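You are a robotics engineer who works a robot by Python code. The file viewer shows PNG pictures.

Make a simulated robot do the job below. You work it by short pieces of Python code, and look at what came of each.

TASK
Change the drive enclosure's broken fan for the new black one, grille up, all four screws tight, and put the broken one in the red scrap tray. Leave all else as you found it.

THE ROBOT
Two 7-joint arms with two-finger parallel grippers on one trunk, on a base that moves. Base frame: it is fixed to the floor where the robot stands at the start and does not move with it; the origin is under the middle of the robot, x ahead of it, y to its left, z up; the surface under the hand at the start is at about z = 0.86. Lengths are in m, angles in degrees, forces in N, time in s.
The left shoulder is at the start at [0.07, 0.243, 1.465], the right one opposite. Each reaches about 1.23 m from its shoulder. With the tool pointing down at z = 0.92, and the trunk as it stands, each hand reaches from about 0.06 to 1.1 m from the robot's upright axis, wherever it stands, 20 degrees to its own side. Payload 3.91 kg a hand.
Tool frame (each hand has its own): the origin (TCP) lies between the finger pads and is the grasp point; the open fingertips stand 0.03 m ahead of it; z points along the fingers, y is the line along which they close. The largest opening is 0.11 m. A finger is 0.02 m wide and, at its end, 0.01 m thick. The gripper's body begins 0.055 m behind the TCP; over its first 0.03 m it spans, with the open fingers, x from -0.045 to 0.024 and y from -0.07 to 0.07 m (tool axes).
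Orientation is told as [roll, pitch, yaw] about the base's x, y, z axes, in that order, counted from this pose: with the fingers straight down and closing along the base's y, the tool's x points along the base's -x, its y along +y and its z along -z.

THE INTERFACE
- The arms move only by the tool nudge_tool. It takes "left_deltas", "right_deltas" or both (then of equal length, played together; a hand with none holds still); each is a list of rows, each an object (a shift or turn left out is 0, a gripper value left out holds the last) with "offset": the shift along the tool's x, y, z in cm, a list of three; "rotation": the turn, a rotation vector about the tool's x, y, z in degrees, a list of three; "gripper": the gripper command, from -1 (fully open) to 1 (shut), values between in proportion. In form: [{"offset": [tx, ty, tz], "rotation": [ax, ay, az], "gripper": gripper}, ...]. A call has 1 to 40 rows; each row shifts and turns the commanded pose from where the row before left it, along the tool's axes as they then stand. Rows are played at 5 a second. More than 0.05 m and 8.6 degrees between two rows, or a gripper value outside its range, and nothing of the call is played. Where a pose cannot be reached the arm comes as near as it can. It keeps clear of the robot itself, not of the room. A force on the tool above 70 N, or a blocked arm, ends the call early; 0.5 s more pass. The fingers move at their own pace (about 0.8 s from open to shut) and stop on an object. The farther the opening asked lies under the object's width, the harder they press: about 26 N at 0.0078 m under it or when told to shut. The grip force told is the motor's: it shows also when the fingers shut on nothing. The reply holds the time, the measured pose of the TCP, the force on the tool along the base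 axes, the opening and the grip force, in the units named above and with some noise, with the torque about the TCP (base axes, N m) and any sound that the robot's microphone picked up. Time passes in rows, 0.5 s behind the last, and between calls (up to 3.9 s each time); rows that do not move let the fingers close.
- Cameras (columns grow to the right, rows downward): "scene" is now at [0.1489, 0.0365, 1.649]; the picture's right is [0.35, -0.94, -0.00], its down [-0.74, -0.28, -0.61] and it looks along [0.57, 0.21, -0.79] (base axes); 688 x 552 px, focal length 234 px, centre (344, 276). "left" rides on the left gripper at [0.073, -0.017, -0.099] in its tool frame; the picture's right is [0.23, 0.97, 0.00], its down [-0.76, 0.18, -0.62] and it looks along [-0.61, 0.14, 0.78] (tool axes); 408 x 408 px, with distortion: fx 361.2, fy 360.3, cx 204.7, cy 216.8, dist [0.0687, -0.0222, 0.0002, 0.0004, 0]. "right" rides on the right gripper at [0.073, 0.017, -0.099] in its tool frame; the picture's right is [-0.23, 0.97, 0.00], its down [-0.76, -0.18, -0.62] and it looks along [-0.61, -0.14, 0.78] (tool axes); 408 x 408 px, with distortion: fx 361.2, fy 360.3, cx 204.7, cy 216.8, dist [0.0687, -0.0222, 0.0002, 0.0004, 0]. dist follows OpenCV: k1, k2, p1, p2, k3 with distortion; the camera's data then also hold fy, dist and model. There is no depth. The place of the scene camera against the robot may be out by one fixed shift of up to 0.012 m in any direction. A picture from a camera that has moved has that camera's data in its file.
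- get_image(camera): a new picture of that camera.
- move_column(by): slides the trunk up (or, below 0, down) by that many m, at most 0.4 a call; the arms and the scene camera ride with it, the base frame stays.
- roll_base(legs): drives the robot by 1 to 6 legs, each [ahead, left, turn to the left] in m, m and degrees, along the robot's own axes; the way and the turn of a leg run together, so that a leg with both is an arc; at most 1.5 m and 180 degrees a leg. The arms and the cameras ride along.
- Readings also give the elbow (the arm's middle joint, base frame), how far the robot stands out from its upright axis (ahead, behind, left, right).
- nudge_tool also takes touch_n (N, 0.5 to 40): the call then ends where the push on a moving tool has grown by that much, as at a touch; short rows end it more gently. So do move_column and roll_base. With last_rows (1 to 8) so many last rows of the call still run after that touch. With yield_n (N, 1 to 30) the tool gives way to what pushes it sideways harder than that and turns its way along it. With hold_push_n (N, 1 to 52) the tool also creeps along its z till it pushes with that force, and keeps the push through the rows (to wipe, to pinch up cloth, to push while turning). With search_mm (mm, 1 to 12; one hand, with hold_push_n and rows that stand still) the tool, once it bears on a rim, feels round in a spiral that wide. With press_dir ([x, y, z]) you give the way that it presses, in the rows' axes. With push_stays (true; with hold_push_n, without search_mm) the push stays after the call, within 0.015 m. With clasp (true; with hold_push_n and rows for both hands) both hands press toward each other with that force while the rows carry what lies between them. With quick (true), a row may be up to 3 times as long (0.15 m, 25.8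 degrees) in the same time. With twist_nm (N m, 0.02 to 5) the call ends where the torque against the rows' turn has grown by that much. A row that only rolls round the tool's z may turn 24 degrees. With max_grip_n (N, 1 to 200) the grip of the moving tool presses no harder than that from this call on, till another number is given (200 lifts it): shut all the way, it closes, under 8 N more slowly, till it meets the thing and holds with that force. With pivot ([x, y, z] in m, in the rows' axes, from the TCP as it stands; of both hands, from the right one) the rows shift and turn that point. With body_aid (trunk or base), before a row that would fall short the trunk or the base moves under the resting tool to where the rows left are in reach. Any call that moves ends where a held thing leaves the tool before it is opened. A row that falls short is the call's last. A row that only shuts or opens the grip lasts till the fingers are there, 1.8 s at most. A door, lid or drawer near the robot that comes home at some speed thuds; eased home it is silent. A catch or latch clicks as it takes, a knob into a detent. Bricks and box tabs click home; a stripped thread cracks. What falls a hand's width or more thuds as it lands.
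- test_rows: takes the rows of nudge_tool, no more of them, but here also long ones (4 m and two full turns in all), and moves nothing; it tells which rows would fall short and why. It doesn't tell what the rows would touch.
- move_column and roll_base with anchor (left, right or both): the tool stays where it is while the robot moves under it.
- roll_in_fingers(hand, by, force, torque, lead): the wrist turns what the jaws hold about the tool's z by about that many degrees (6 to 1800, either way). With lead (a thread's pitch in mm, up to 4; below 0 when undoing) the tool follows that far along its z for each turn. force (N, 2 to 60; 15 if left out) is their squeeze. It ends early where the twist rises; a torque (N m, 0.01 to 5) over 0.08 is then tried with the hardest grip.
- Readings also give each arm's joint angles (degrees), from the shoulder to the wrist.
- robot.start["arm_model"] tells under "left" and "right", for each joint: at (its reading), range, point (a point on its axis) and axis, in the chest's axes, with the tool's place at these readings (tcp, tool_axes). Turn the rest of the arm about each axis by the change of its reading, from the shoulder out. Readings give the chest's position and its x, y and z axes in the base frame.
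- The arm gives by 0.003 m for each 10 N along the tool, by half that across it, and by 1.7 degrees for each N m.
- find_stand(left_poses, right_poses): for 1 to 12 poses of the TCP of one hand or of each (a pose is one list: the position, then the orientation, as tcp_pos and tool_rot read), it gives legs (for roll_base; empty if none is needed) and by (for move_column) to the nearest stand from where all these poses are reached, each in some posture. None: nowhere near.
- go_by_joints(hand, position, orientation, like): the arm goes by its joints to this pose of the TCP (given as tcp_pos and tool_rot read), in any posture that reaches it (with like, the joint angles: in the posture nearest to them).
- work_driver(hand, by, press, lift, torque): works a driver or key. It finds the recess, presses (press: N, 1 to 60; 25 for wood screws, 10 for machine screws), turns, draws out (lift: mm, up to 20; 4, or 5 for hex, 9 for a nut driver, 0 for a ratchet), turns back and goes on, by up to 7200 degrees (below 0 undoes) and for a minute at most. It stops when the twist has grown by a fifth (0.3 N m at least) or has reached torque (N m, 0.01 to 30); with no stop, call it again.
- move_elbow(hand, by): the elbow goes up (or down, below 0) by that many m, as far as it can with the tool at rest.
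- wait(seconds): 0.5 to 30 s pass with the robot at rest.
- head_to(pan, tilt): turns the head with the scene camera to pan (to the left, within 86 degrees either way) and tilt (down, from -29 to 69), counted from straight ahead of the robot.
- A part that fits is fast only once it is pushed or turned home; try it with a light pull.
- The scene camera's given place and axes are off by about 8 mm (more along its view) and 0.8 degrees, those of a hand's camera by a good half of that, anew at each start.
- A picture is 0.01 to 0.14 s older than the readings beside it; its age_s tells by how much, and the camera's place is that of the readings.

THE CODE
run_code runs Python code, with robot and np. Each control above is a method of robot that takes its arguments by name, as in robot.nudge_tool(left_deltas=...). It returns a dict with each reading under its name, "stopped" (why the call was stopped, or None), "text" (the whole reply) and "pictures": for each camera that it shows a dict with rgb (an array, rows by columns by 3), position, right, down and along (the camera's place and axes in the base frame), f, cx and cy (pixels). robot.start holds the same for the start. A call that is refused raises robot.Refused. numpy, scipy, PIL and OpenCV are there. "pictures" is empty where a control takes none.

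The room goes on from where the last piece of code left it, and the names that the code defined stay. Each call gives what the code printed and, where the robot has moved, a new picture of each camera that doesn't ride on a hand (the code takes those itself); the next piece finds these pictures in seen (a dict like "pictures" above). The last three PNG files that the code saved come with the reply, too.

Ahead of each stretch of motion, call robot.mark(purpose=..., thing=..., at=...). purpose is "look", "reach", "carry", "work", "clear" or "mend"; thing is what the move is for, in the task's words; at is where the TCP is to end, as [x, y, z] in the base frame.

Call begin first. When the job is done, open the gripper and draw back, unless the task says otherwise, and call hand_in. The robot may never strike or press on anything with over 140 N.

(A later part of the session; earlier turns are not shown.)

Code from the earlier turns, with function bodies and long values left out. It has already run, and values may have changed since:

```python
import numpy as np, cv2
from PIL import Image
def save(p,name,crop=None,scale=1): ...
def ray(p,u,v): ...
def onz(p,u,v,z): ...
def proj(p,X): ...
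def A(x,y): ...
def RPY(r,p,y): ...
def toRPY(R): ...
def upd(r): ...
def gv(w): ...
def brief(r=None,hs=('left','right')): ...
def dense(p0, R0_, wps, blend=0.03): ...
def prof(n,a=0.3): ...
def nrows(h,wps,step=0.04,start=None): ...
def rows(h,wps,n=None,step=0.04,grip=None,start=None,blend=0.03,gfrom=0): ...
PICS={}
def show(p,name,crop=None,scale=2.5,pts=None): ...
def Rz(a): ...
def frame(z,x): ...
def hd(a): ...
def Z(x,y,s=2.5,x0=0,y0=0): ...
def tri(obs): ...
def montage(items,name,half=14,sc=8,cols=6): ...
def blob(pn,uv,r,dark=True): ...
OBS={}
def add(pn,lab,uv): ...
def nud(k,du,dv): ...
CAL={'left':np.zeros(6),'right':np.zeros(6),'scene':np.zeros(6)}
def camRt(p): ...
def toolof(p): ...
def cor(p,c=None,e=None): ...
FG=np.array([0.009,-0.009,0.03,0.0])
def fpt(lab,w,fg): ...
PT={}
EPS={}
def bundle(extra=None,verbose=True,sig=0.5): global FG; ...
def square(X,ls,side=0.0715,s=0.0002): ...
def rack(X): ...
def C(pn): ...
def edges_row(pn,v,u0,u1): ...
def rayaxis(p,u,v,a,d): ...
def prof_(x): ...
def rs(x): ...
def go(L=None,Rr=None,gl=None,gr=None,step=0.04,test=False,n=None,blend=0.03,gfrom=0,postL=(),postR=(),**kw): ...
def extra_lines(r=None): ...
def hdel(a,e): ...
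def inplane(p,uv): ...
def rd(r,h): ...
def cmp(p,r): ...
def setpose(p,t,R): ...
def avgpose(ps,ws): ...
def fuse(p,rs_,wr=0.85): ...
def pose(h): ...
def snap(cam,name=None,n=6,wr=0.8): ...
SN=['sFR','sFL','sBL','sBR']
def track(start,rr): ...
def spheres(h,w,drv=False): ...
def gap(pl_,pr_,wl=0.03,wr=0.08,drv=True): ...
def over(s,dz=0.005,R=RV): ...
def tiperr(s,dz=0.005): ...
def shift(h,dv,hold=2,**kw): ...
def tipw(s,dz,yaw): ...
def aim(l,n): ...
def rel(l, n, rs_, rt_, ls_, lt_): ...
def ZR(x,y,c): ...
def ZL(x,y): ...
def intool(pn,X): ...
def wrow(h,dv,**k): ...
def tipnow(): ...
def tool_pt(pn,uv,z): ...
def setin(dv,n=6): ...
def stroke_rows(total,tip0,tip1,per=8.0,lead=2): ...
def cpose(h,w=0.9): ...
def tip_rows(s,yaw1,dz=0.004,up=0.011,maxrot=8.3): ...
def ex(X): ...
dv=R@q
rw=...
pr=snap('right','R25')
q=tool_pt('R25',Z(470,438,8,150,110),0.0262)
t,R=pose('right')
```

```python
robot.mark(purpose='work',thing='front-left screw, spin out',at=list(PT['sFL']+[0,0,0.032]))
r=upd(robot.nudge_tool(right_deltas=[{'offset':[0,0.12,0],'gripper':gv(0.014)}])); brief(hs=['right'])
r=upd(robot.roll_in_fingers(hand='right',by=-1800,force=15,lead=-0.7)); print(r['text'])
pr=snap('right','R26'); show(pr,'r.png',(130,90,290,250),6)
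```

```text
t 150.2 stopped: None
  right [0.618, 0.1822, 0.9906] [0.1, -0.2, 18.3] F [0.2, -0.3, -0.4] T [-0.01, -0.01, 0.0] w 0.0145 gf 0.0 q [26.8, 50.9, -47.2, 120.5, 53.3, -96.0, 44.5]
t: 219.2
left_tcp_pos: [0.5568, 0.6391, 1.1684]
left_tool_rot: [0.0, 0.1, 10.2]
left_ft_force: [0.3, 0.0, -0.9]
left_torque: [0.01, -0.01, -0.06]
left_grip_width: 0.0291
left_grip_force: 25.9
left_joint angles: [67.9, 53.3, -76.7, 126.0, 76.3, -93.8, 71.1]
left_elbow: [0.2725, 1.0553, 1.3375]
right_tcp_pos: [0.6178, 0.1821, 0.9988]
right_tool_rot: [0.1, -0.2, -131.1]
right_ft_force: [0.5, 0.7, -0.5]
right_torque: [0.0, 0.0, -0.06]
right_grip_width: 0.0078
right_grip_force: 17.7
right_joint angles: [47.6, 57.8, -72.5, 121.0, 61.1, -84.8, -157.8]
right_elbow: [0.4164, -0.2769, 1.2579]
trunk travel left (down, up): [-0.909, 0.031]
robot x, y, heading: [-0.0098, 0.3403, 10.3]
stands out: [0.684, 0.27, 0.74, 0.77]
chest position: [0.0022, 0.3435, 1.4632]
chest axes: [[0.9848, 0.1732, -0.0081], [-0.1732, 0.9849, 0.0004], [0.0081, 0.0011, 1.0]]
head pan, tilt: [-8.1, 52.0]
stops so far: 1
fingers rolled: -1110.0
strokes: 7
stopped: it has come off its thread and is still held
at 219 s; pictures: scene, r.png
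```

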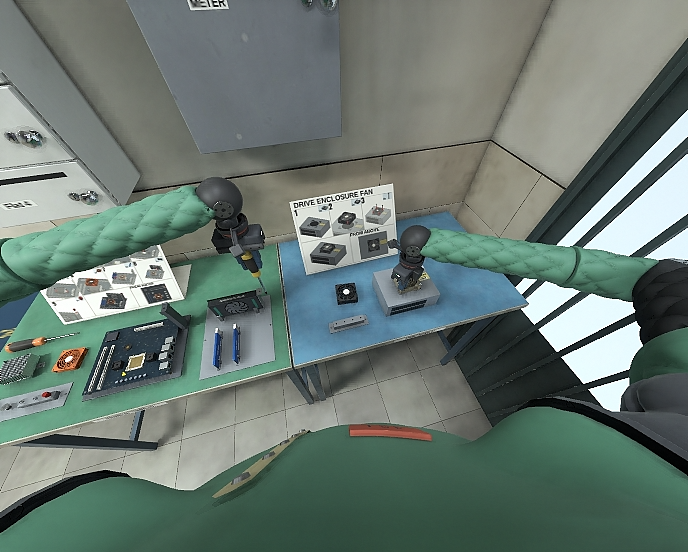

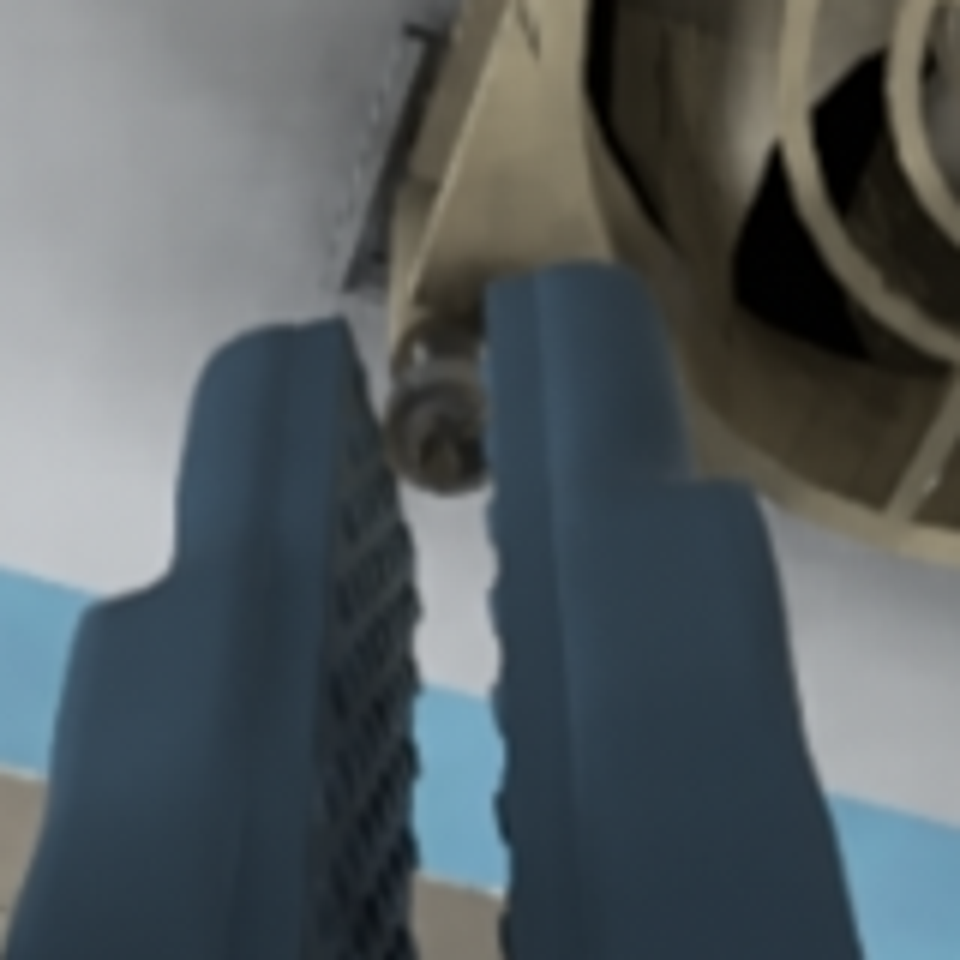

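```python
t,R=pose('right'); OUT={'sFL':(t.copy(),R.copy())}
print(tool_pt('R26',Z(443,443,6,130,90),0.0262))
RK=RPY(0,0,107)
pe=PT['h1']+[0,0,0.0593+0.006]
Rw=[(t+[0,0,0.032],R),(np.r_[0.55,0.30,1.015],RPY(0,0,150)),(pe+[0,0,0.012],RK),(pe,RK)]
print(go(Rr=Rw,test=True,blend=0.008)['text'])
robot.mark(purpose='carry',thing='front-left screw, to the rack',at=list(pe))
r=upd(robot.nudge_tool(right_deltas=[wrow('right',[0,0,z]) for z in (0.003,0.005,0.005,0.005,0.005,0.005,0.004)],touch_n=5)); brief(hs=['right']); extra_lines()
pr=snap('right','R27'); show(pr,'r.png',(130,60,290,220),6)
```

```text
[ 0.0007 -0.0004  0.0262]
every row is in reach
t 221.1 stopped: None
  right [0.617, 0.1826, 1.032] [0.1, -0.2, -131.1] F [-0.3, 0.4, -0.5] T [0.02, 0.02, -0.01] w 0.0078 gf 18.5 q [49.3, 58.6, -71.3, 122.9, 63.4, -87.0, -157.3]
   > stops so far: 1
at 221 s; pictures: scene, r.png
```

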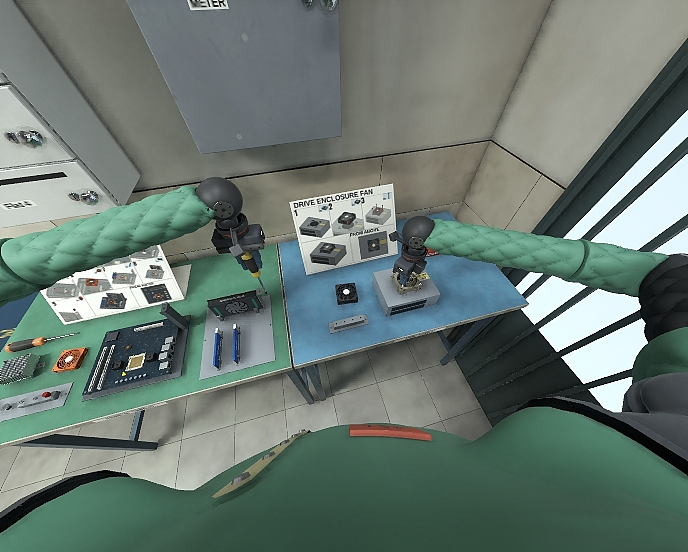

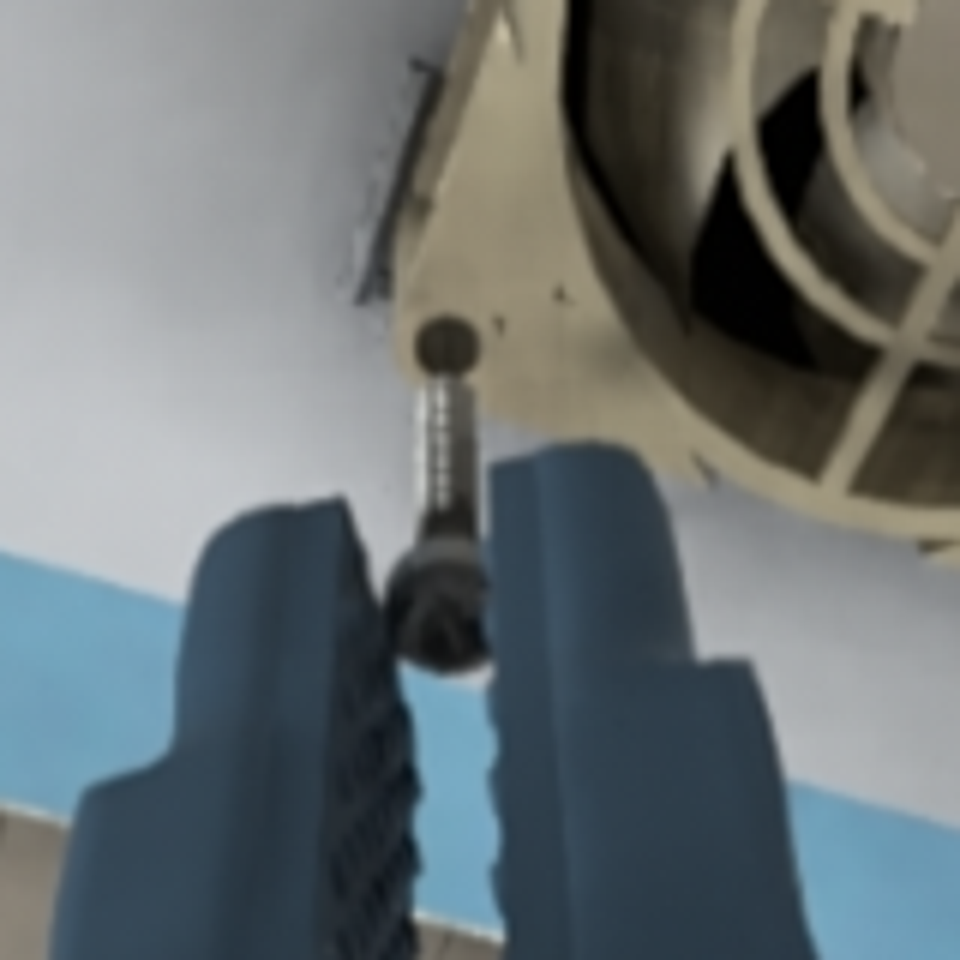

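```python
t,R=pose('right')
print('hole',tool_pt('R27',Z(448,345,6,130,60),1.032-0.9602),R.T@(PT['sFL']-t))
for L_ in (0.055,0.057,0.059): print(tool_pt('R27',Z(446,395,6,130,60),L_))
Rw=[(np.r_[0.555,0.30,1.02],RPY(0,0,150)),(pe+[0,0,0.014],RK),(pe,RK)]
r=go(Rr=Rw,blend=0.02,postR=[{},{}]); brief(hs=['right']); extra_lines(); print(pe,r['right_elbow'])
pr=snap('right','R28'); show(pr,'r.png',(130,60,290,220),6,proj(C('R28'),[PT['h1'],PT['h2']]))
```

```text
hole [ 0.0004 -0.0002  0.0718] [-0.      0.0005  0.0686]
[0.0036 0.0004 0.055 ]
[0.0027 0.0002 0.057 ]
[ 0.0018 -0.      0.059 ]
t 227.2 stopped: None
  right [0.5115, 0.4103, 0.9503] [-0.2, 0.2, 107.2] F [0.2, 0.2, -0.5] T [0.02, 0.0, 0.01] w 0.0078 gf 17.7 q [30.9, 29.6, -63.6, 119.4, 41.1, -103.4, -26.1]
   > stops so far: 1
[0.5117 0.4102 0.9511] [0.4052, -0.075, 1.0545]
at 227 s; pictures: scene, r.png
```

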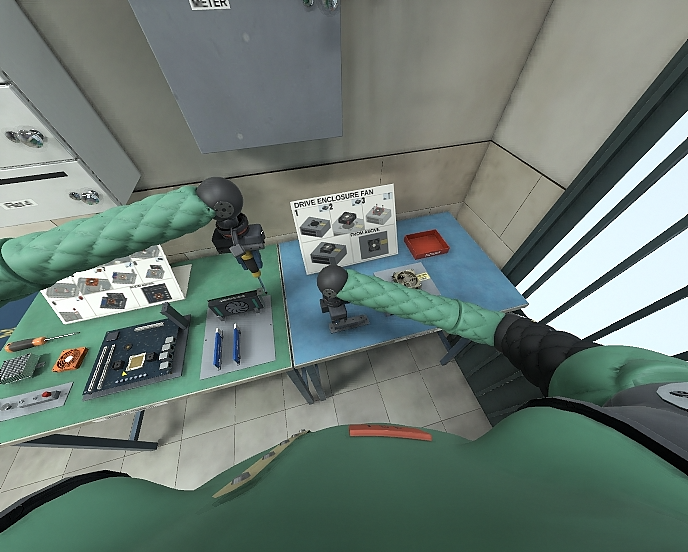

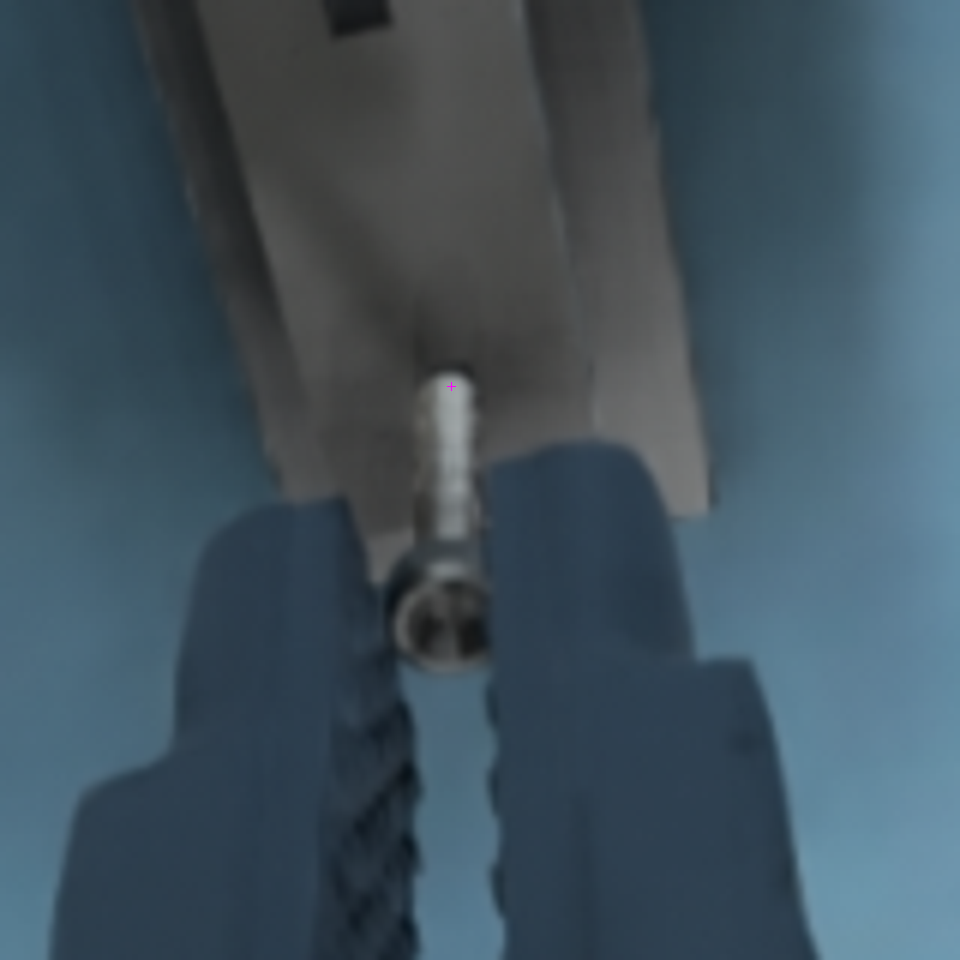

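```python
pr=snap('right','R28'); t,R=pose('right')
g=PICS['R28']['rgb'].astype(float); 
def enh(pn,name,crop,scale,pts=None,gam=0.7):
    p=dict(PICS[pn]); x0,y0,x1,y1=crop; c=p['rgb'][y0:y1,x0:x1].astype(float); lo,hi=np.percentile(c,0.3),np.percentile(c,99.5)
    p['rgb']=(np.clip((p['rgb']-lo)/(hi-lo),0,1)**gam*255).astype(np.uint8); show(p,name,crop,scale,pts)
enh('R28','a.png',(170,45,240,180),9)
print(R.T@(PT['h1']-t),R.T@(PT['h2']-t), tool_pt('R28',Z(447,388,6,130,60),t[2]-0.8857))
h2=blob('R28',Z(358,8,6,130,60),9); print(h2,tool_pt('R28',h2,t[2]-0.8857))
```

```text
[-0.      0.0001  0.0645] [0.0301 0.0003 0.0647] [-0.     -0.0004  0.0646]
(np.float64(188.4020662935859), np.float64(59.51377529057253)) [ 0.0297 -0.0003  0.0646]
at 227 s; pictures: a.png
```

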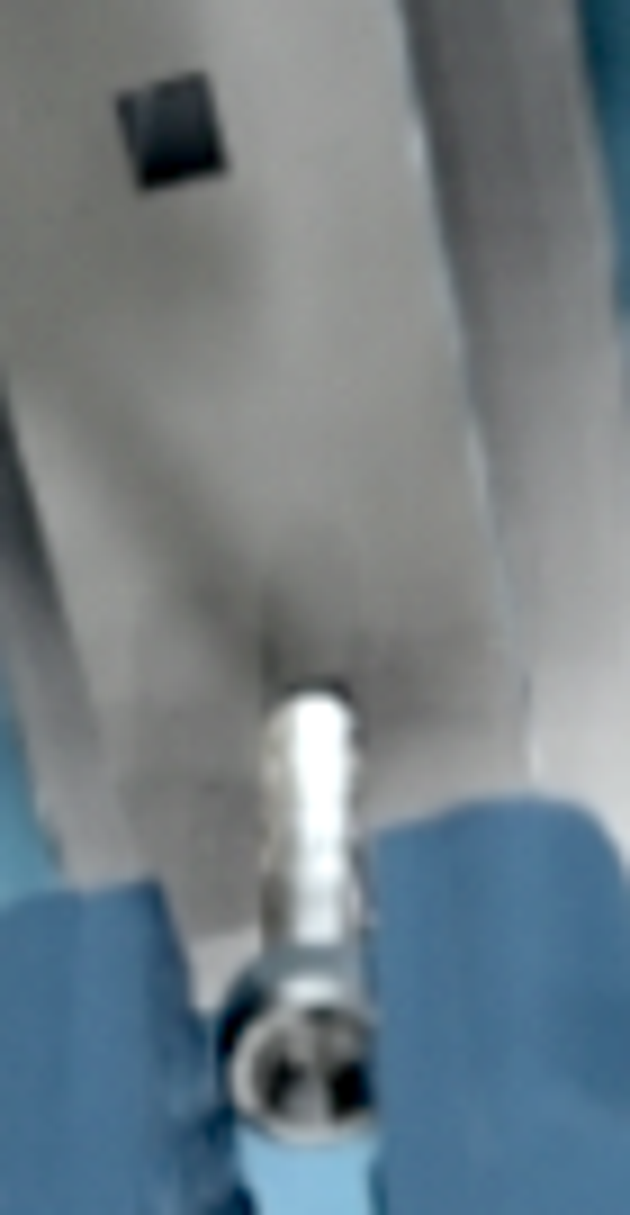

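```python
def dz(a): return {'offset':[0,0,a/10]}
rw=[{'offset':[-0.06,0,0.03]}]+[dz(1)]*7+[dz(2.5)]*5+[dz(1.2)]*8
r=upd(robot.nudge_tool(right_deltas=rw,touch_n=2.5)); brief(hs=['right']); extra_lines()
pr=snap('right','R29'); enh('R29','a.png',(170,45,240,180),9)
t,R=pose('right'); print(R.T@(PT['h1']-t))
```

```text
t 228.7 stopped: stopped in row 5 (right hand): the force on the tool changed by as much as was asked; the commanded pose now lies on the row's line, as far along as the tool got
  right [0.512, 0.4106, 0.9484] [-0.2, 0.2, 107.2] F [0.1, 0.1, -1.1] T [-0.01, 0.02, 0.0] w 0.0078 gf 18.3 q [30.8, 29.6, -63.7, 119.2, 41.0, -103.2, -26.2]
   > stops so far: 1
   > stopped in row 5 (right hand): the force on the tool changed by as much as was asked; the commanded pose now lies on the row's line, as far along as the tool got
[0.0001 0.0007 0.0626]
at 229 s; pictures: scene, a.png
```

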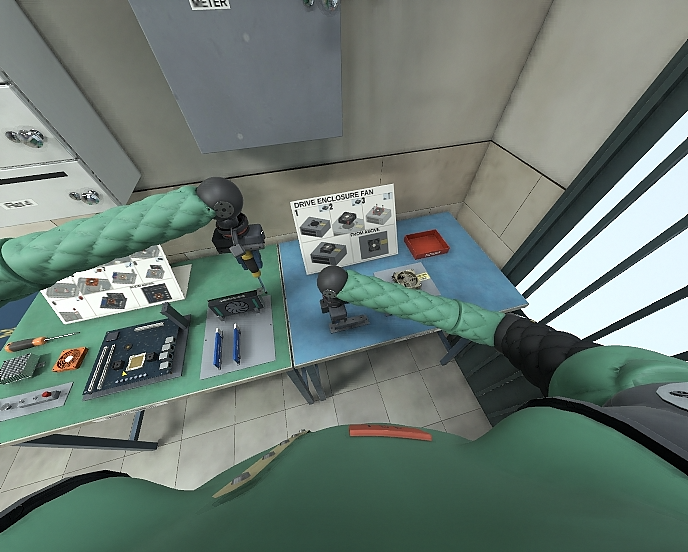

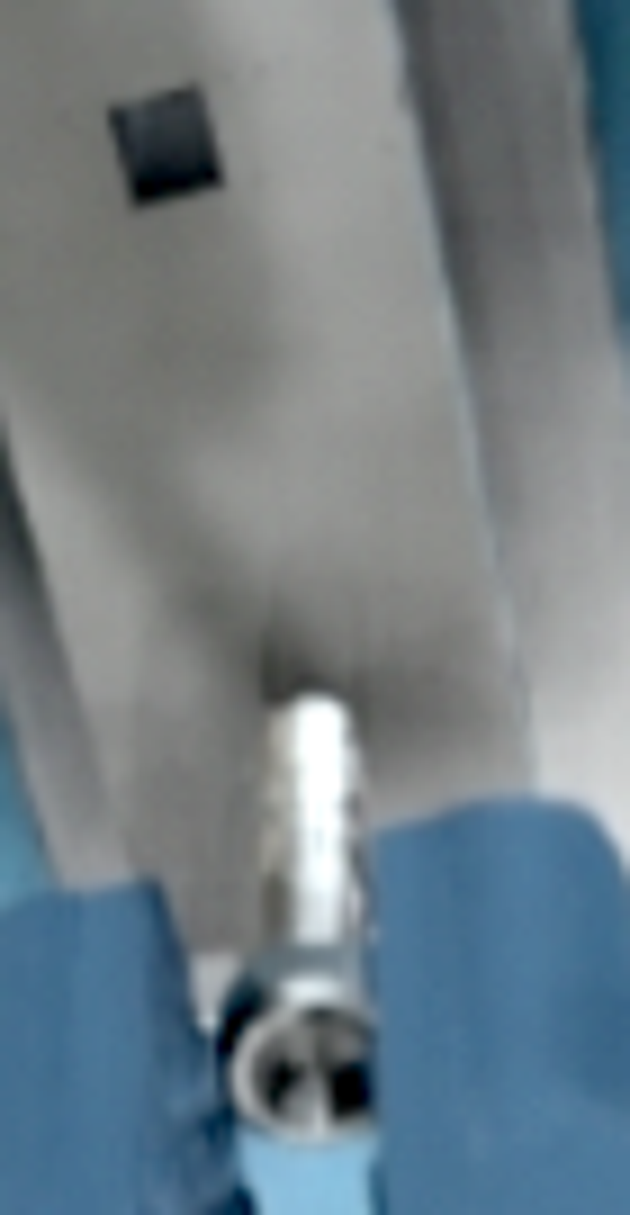

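```python
def projt(pn,Xt):
    t,R=toolof(PICS[pn]); return proj(cor(PICS[pn]),t+np.atleast_2d(Xt)@R.T)
def circ(c,r,n=40): a=np.linspace(0,2*np.pi,n); return np.array(c)+r*np.stack([np.cos(a),np.sin(a),0*a],1)
def overlay(pn,crop,scale,polys,gam=0.6):
    x0,y0,x1,y1=crop; im=PICS[pn]['rgb']; c=im[y0:y1,x0:x1].astype(float); lo,hi=np.percentile(c,0.3),np.percentile(c,99.5)
    c=(np.clip((c-lo)/(hi-lo),0,1)**gam*255).astype(np.uint8); c=np.array(Image.fromarray(c).resize(((x1-x0)*scale,(y1-y0)*scale),Image.BICUBIC))
    for P_,col in polys: cv2.polylines(c,[np.round(((P_+.5-[x0,y0])*scale-.5)*16).astype(np.int32)],False,col,1,cv2.LINE_AA,4)
    return c
def sqfit(pn,uv,half=8):
    g=PICS[pn]['rgb'].astype(float).mean(2); u,v=int(round(uv[0])),int(round(uv[1])); c=g[v-half:v+half+1,u-half:u+half+1]
    bg=np.median(np.r_[c[0],c[-1],c[:,0],c[:,-1]]); w=np.clip((bg-c)/(bg-np.percentile(c,22)),0,1); w[w<0.2]=0
    yy,xx=np.mgrid[v-half:v+half+1,u-half:u+half+1]; return np.array([(w*xx).sum(),(w*yy).sum()])/w.sum(),np.sqrt(w.sum())
t,R=pose('right'); zt=t[2]-0.8857
h2,sz=sqfit('R29',Z(167,147,9,170,45)); q2=tool_pt('R29',h2,zt); q1=q2+R.T@(PT['h1']-PT['h2']); print(h2,sz,q2,q1)
ax=R.T@(PT['h1']-PT['h2']); ax/=np.linalg.norm(ax); ay=np.cross([0,0,1],ax)
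sq=lambda q,s=0.00225: np.array([q+s*(a*ax+b*ay) for a,b in ((1,1),(1,-1),(-1,-1),(-1,1),(1,1))])
tipc=np.array([0.0005,-0.0003,0.0627])
pol=[(projt('R29',sq(q1)),(255,0,0)),(projt('R29',sq(q2)),(255,0,0)),(projt('R29',circ(tipc,0.002)),(0,255,0)),(projt('R29',circ([0.0005,-0.0003,0.045],0.002)),(0,255,0)),(projt('R29',circ([0.0005,-0.0003,0.0262],0.004)),(0,255,0))]
a=overlay('R29',(185,110,225,175),16,pol); b=overlay('R29',(185,110,225,175),16,[]); c_=overlay('R29',(175,35,205,100),16,pol)
Image.fromarray(np.hstack([a,b,c_])).save('a.png')
```

```text
[187.87    61.2001] 11.16844560425442 [ 0.0296 -0.0005  0.0627] [-0.0005 -0.0007  0.0626]
at 229 s; pictures: a.png
```

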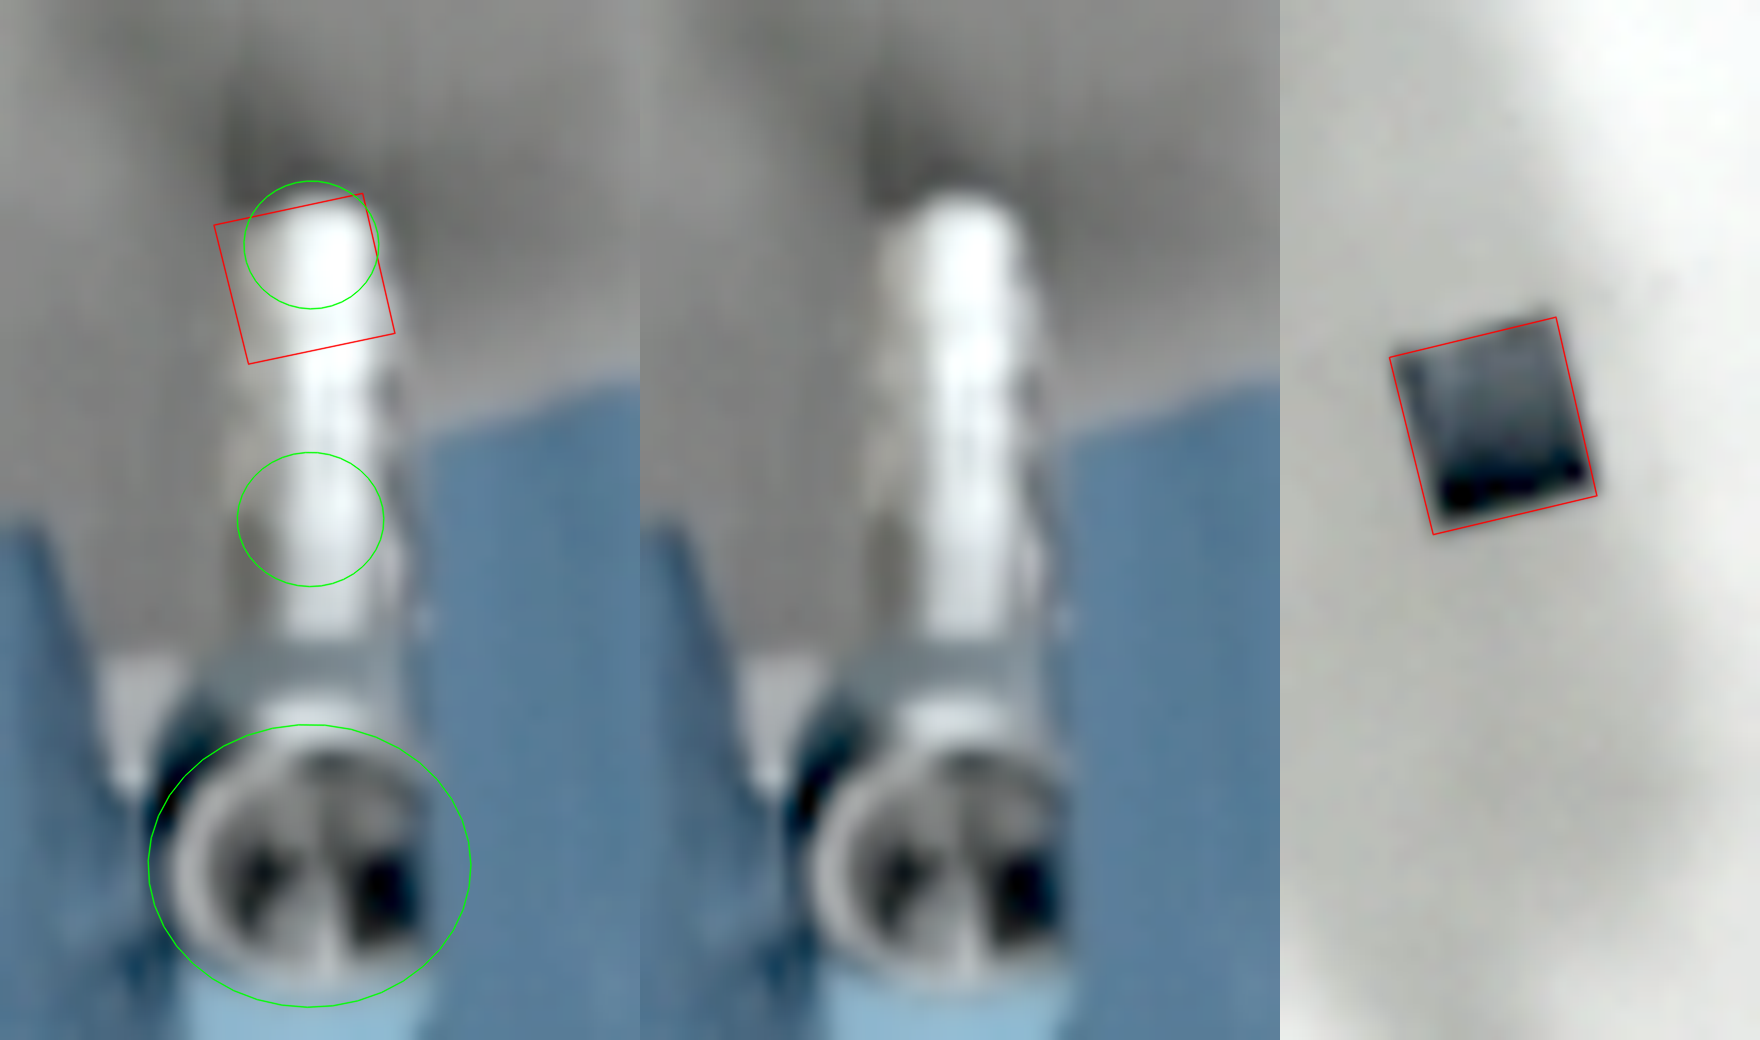

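```python
rw=[{'offset':[-0.08,-0.05,-0.03]},{}]+[dz(0.8)]*5+[dz(2.5)]*5+[dz(1.2)]*8
r=upd(robot.nudge_tool(right_deltas=rw,touch_n=2.5)); brief(hs=['right']); extra_lines()
pr=snap('right','R30'); enh('R30','a.png',(170,35,240,180),8)
t,R=pose('right'); print(R.T@(PT['h1']-t))
```

```text
t 230.3 stopped: stopped in row 5 (right hand): the force on the tool changed by as much as was asked; the commanded pose now lies on the row's line, as far along as the tool got
  right [0.5115, 0.4108, 0.948] [-0.1, 0.2, 107.2] F [-0.7, -0.3, 1.5] T [-0.01, 0.05, 0.01] w 0.0078 gf 17.8 q [30.9, 29.5, -63.7, 119.0, 41.1, -103.3, -26.2]
   > stops so far: 1
   > stopped in row 5 (right hand): the force on the tool changed by as much as was asked; the commanded pose now lies on the row's line, as far along as the tool got
[0.0004 0.0001 0.0623]
at 230 s; pictures: scene, a.png
```

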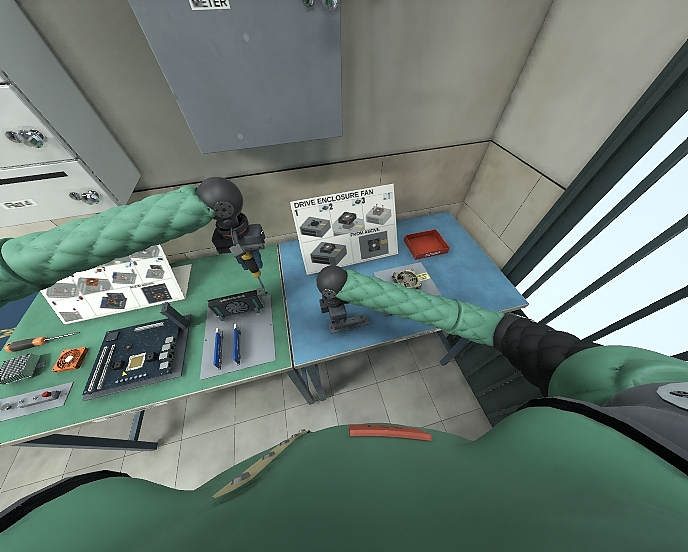

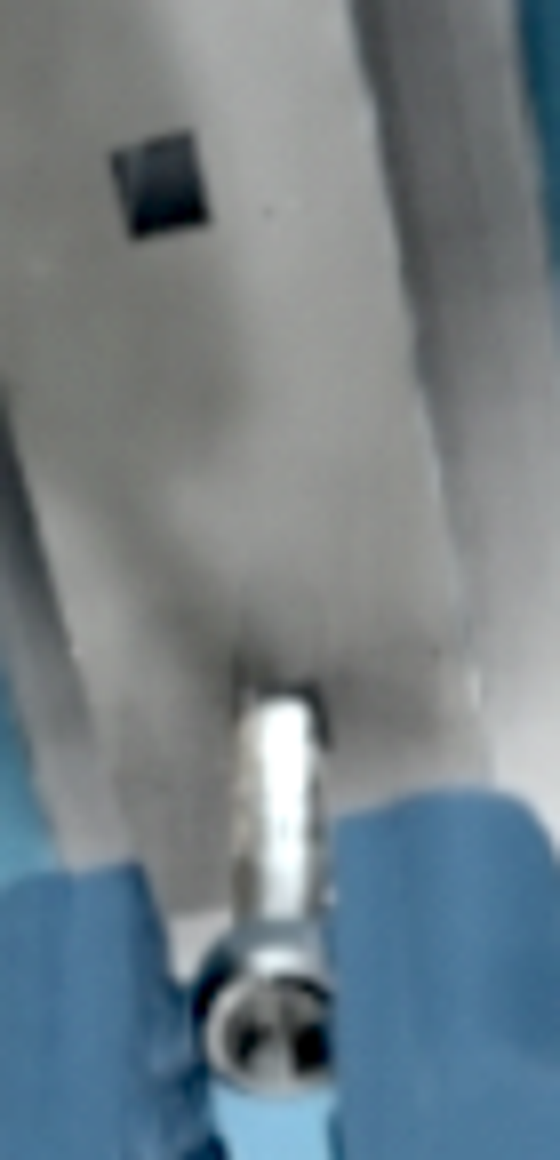

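```python
def rackview(pn,ref,tgt,tipc=np.array([0.0005,-0.0003,0.0627]),uv=None):
    t,R=toolof(PICS[pn]); zt=t[2]-0.8857
    uv=proj(C(pn),PT[ref])[0] if uv is None else uv
    h2,sz=sqfit(pn,uv); h2,sz=sqfit(pn,h2); q2=tool_pt(pn,h2,zt); q1=q2+R.T@(PT[tgt]-PT[ref]); print(h2,sz,q2,q1)
    ax=R.T@(PT['h1']-PT['h2']); ax/=np.linalg.norm(ax); ay=np.cross([0,0,1],ax)
    sq=lambda q,s=0.00225: np.array([q+s*(a*ax+b*ay) for a,b in ((1,1),(1,-1),(-1,-1),(-1,1),(1,1))])
    pol=[(projt(pn,sq(q1)),(255,0,0)),(projt(pn,circ(tipc,0.002)),(0,255,0)),(projt(pn,circ([tipc[0],tipc[1],0.0262],0.004)),(0,255,0))]
    Image.fromarray(np.hstack([overlay(pn,(185,110,225,175),14,pol),overlay(pn,(185,110,225,175),14,[])])).save('a.png'); return q1
pr=snap('right','R30'); rackview('R30','h2','h1')
```

```text
[189.4336  58.1142] 11.204235079688852 [0.0308 0.0005 0.062 ] [0.0008 0.0003 0.0619]
at 230 s; pictures: a.png
```

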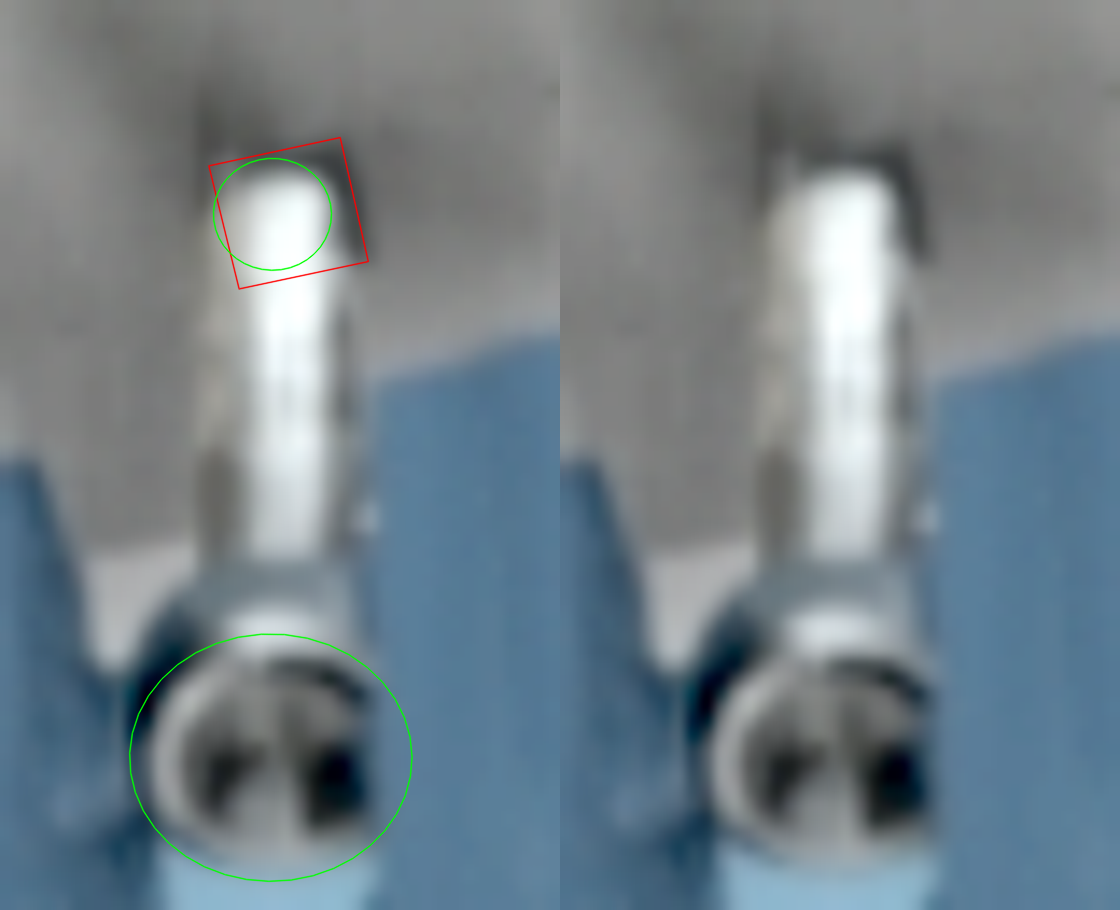

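```python
rw=[{'offset':[0.005,0.012,0]}]*6+[{}]*3
r=upd(robot.nudge_tool(right_deltas=rw,hold_push_n=3)); brief(hs=['right']); extra_lines()
pr=snap('right','R31'); rackview('R31','h2','h1')
```

```text
t 232.4 stopped: None
  right [0.5107, 0.4114, 0.9403] [-0.2, 0.2, 107.2] F [0.5, 0.3, -0.4] T [0.02, -0.04, 0.0] w 0.0078 gf 18.4 q [30.5, 29.7, -64.0, 118.6, 40.5, -102.4, -26.4]
   > stops so far: 1
[187.1645  67.3852] 11.361184727494 [ 0.0295 -0.0006  0.0545] [-0.0006 -0.0007  0.0543]
at 232 s; pictures: scene, a.png
```

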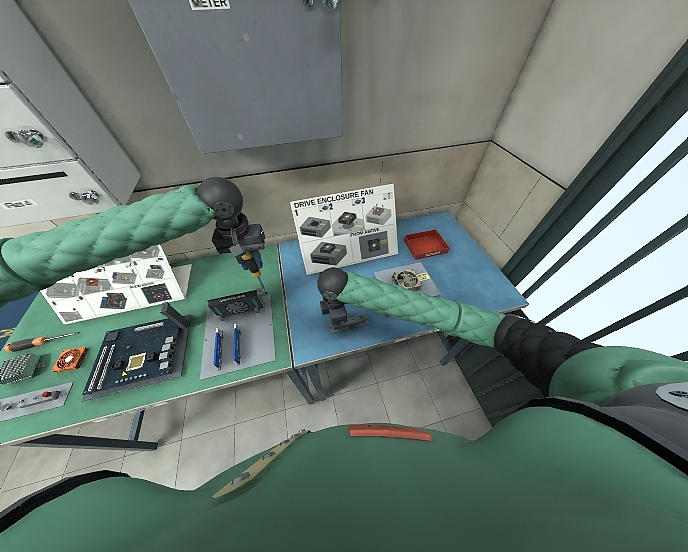

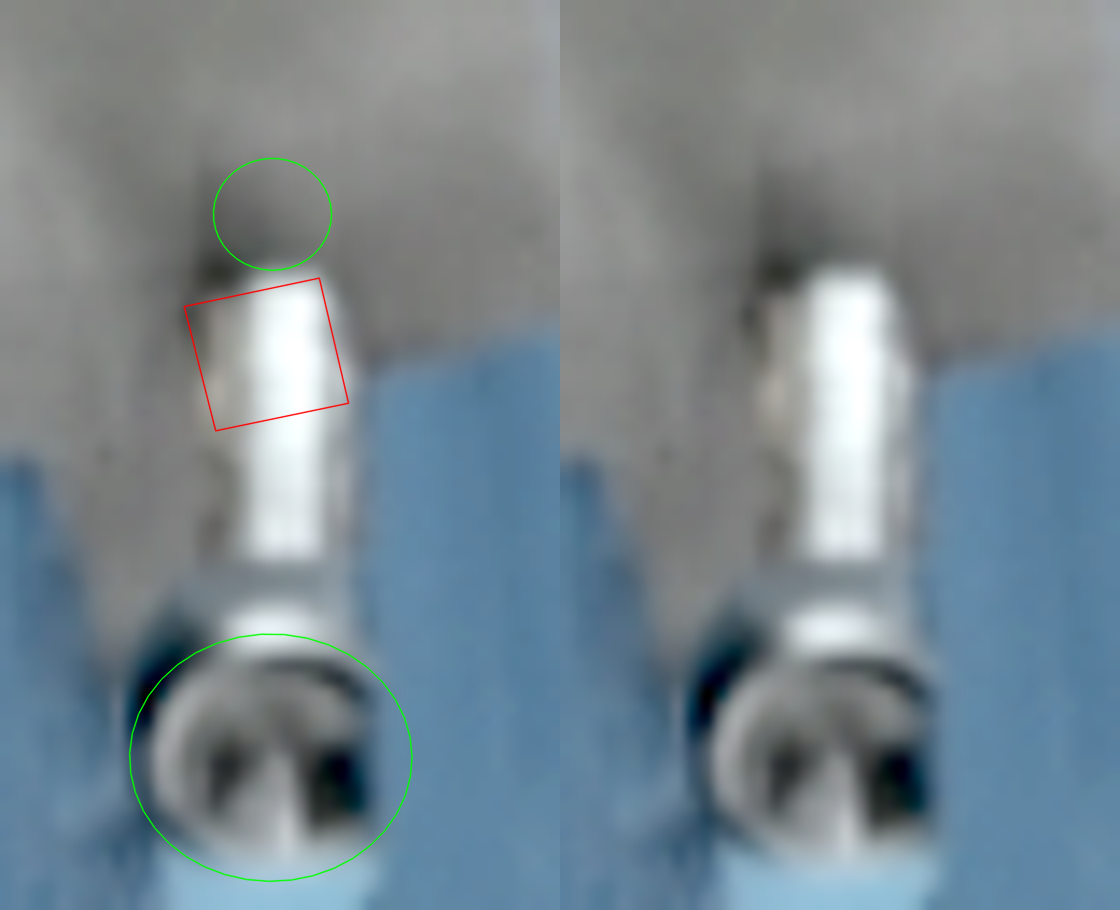

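```python
rw=[{'offset':[-0.05,-0.02,0.25]}]+[dz(3)]*2+[dz(1.5)]*8
r=upd(robot.nudge_tool(right_deltas=rw,touch_n=4)); brief(hs=['right']); extra_lines()
pr=snap('right','R32'); show(pr,'r.png',(130,60,290,220),6)
```

```text
t 234.0 stopped: stopped in row 6 (right hand): the force on the tool changed by as much as was asked; the commanded pose now lies on the row's line, as far along as the tool got
  right [0.5119, 0.4112, 0.9299] [-0.2, 0.2, 107.2] F [0.4, 0.4, 0.2] T [0.0, 0.03, -0.01] w 0.0078 gf 17.6 q [30.2, 29.7, -64.4, 117.8, 40.0, -101.5, -26.8]
   > stops so far: 1
   > stopped in row 6 (right hand): the force on the tool changed by as much as was asked; the commanded pose now lies on the row's line, as far along as the tool got
at 234 s; pictures: scene, r.png
```

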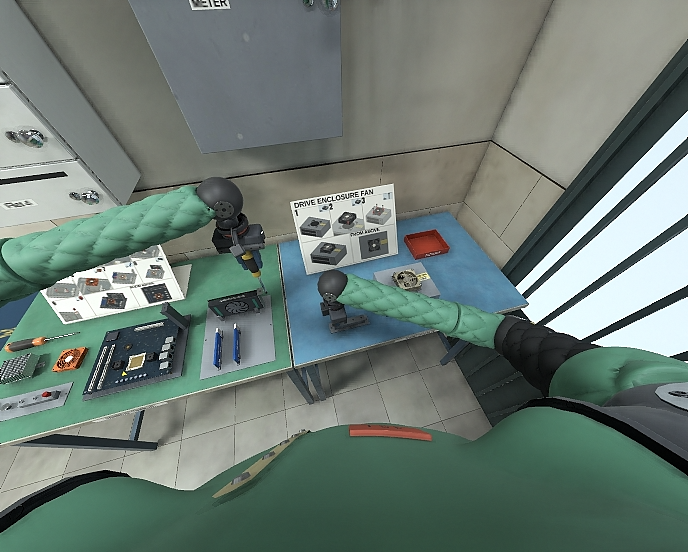

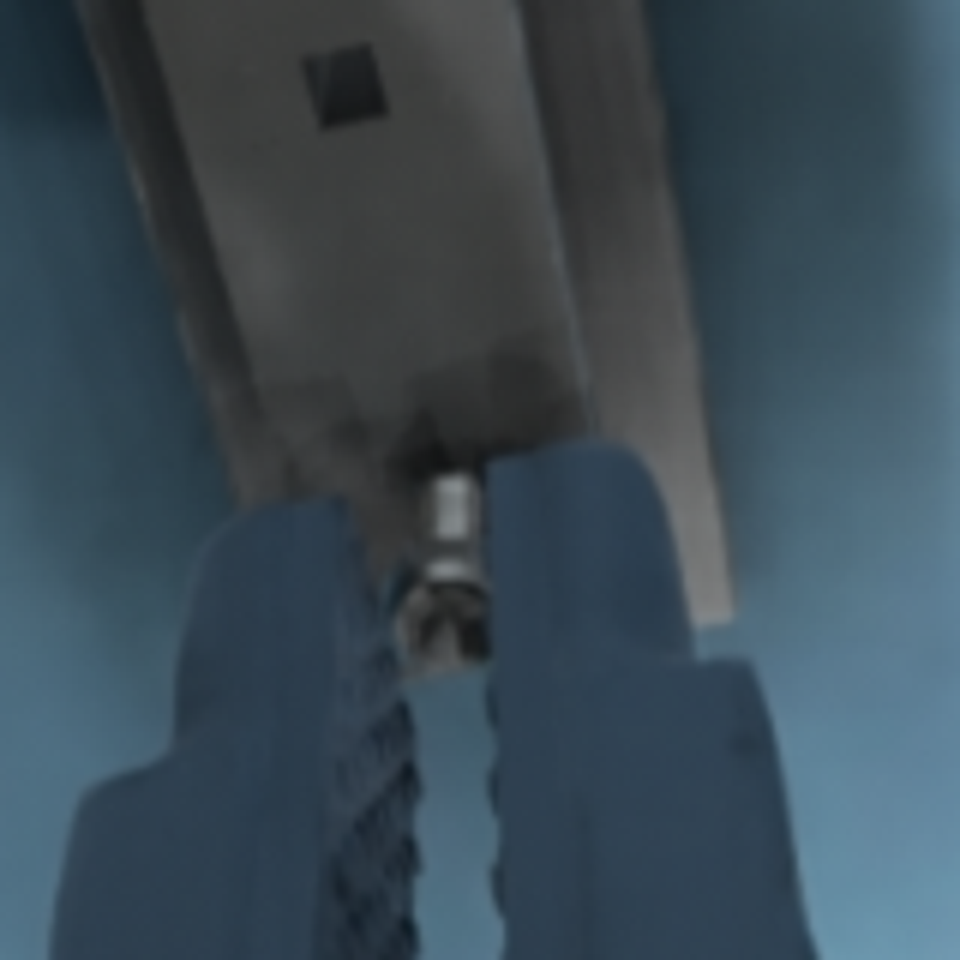

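```python
RACKZ=0.9299
RG=RPY(0,0,17)
def to_fan_screw(l,name,n,R=RG,h=0.007):
    t,R_=pose('right'); pg=np.r_[PT[l][:2],0.9901+h]
    robot.mark(purpose='reach',thing=name,at=list(pg))
    Rw=[(t+[0,0,0.03],R_),(np.r_[0.55,0.30,1.01],RPY(0,0,70)),(pg+[0,0,0.014],R),(pg,R)]
    rw=[{'gripper':gv(0.018)},{}]+rows('right',Rw,step=0.042,blend=0.025)+[{},{}]
    r=upd(robot.nudge_tool(right_deltas=rw)); brief(hs=['right']); extra_lines(); print(pg,r['right_elbow'],len(rw))
    pn='R%d'%n; snap('right',pn); t,R_=pose('right'); q=R_.T@(PT[l]+[0,0,0.0004]-t); print('predicted',q)
    Image.fromarray(overlay(pn,(165,115,245,195),12,[(projt(pn,circ(q,0.003)),(0,255,0))],gam=0.8)).save('a.png')
to_fan_screw('sFR','front-right screw',33)
```

```text
t 239.4 stopped: None
  right [0.639, 0.1128, 0.9971] [0.1, 0.1, 16.8] F [0.3, 0.0, 0.5] T [-0.04, 0.0, 0.02] w 0.0176 gf 0.0 q [19.2, 52.8, -35.2, 118.8, 54.0, -97.2, 37.1]
   > stops so far: 1
[0.6381 0.1137 0.9971] [0.3143, -0.2738, 1.1478] 22
predicted [0.0006 0.0011 0.0334]
at 239 s; pictures: scene, a.png
```

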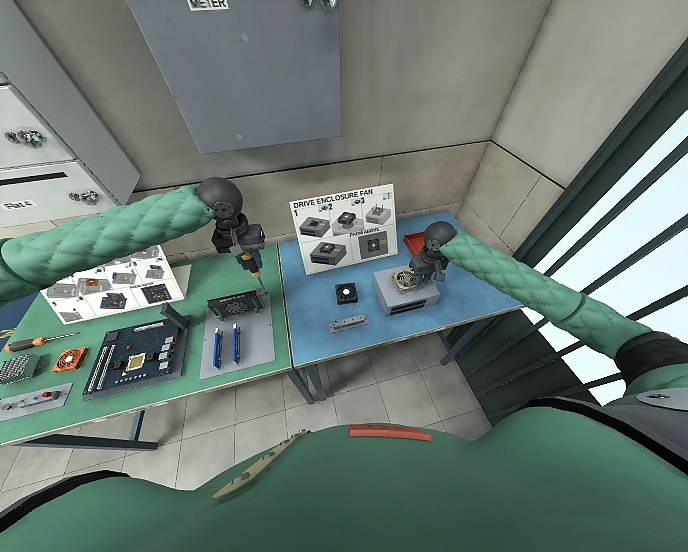

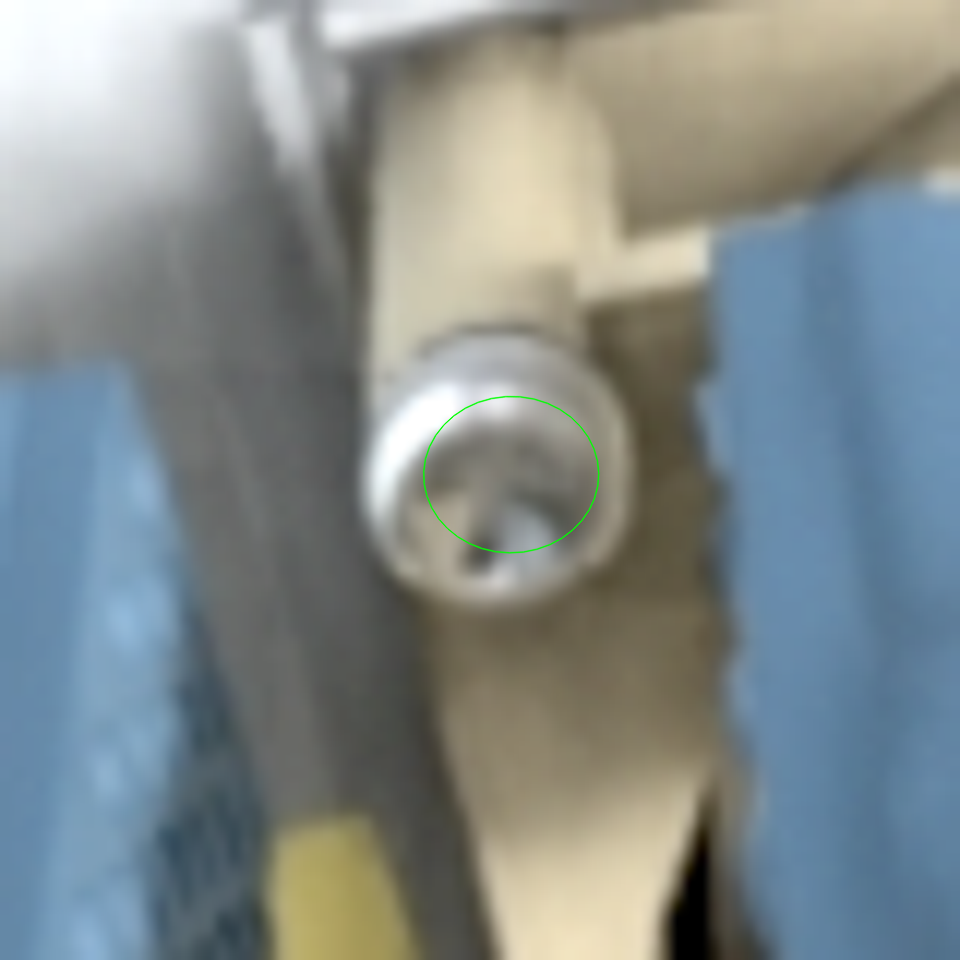

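```python
def spin_out(l,name,n,px,ztop=0.9638):
    pn='R%d'%n; t,R=toolof(PICS[pn]); q=tool_pt(pn,Z(*px,12,165,115),t[2]-ztop); print('seen',q)
    t,R=pose('right'); h=(t[2]-0.9905)*100; qx,qy=(q[0]-0.0002)*100,(q[1]+0.0003)*100
    robot.mark(purpose='work',thing=name+', spin out',at=list(PT[l]+[0,0,0.034]))
    r=upd(robot.nudge_tool(right_deltas=[{'offset':[qx*.6,qy*.6,h*.4],'gripper':gv(0.014)},{'offset':[qx*.4,qy*.4,h*.4]},{'offset':[0,0,h*.2]}],touch_n=4)); brief(hs=['right']); extra_lines()
    snap('right',pn+'b'); 
    r=upd(robot.roll_in_fingers(hand='right',by=-1800,force=15,lead=-0.7)); brief(hs=['right']); extra_lines(); print(r['right_elbow'])
    snap('right',pn+'c')
    Image.fromarray(np.hstack([overlay(pn+k,(165,105,245,195),8,[],gam=0.8) for k in 'bc'])).save('a.png')
spin_out('sFR','front-right screw',33,(497,505))
```

```text
seen [-0.0002  0.0004  0.033 ]
t 240.4 stopped: None
  right [0.6383, 0.1141, 0.99] [0.1, 0.2, 16.8] F [1.0, 0.0, -0.2] T [-0.01, -0.01, 0.0] w 0.0138 gf 0.1 q [18.9, 52.6, -35.5, 118.4, 53.6, -96.7, 37.0]
   > stops so far: 1
t 309.5 stopped: None
  right [0.6387, 0.1155, 0.9934] [-0.1, -0.3, -142.3] F [-0.4, -1.1, -0.6] T [0.01, -0.02, -0.04] w 0.0158 gf 0.1 q [40.9, 62.6, -64.3, 118.7, 62.3, -83.5, -155.0]
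   > stops so far: 1
   > fingers rolled: -1100.0
   > strokes: 7
[0.3737, -0.3091, 1.2649]
at 310 s; pictures: scene, a.png
```

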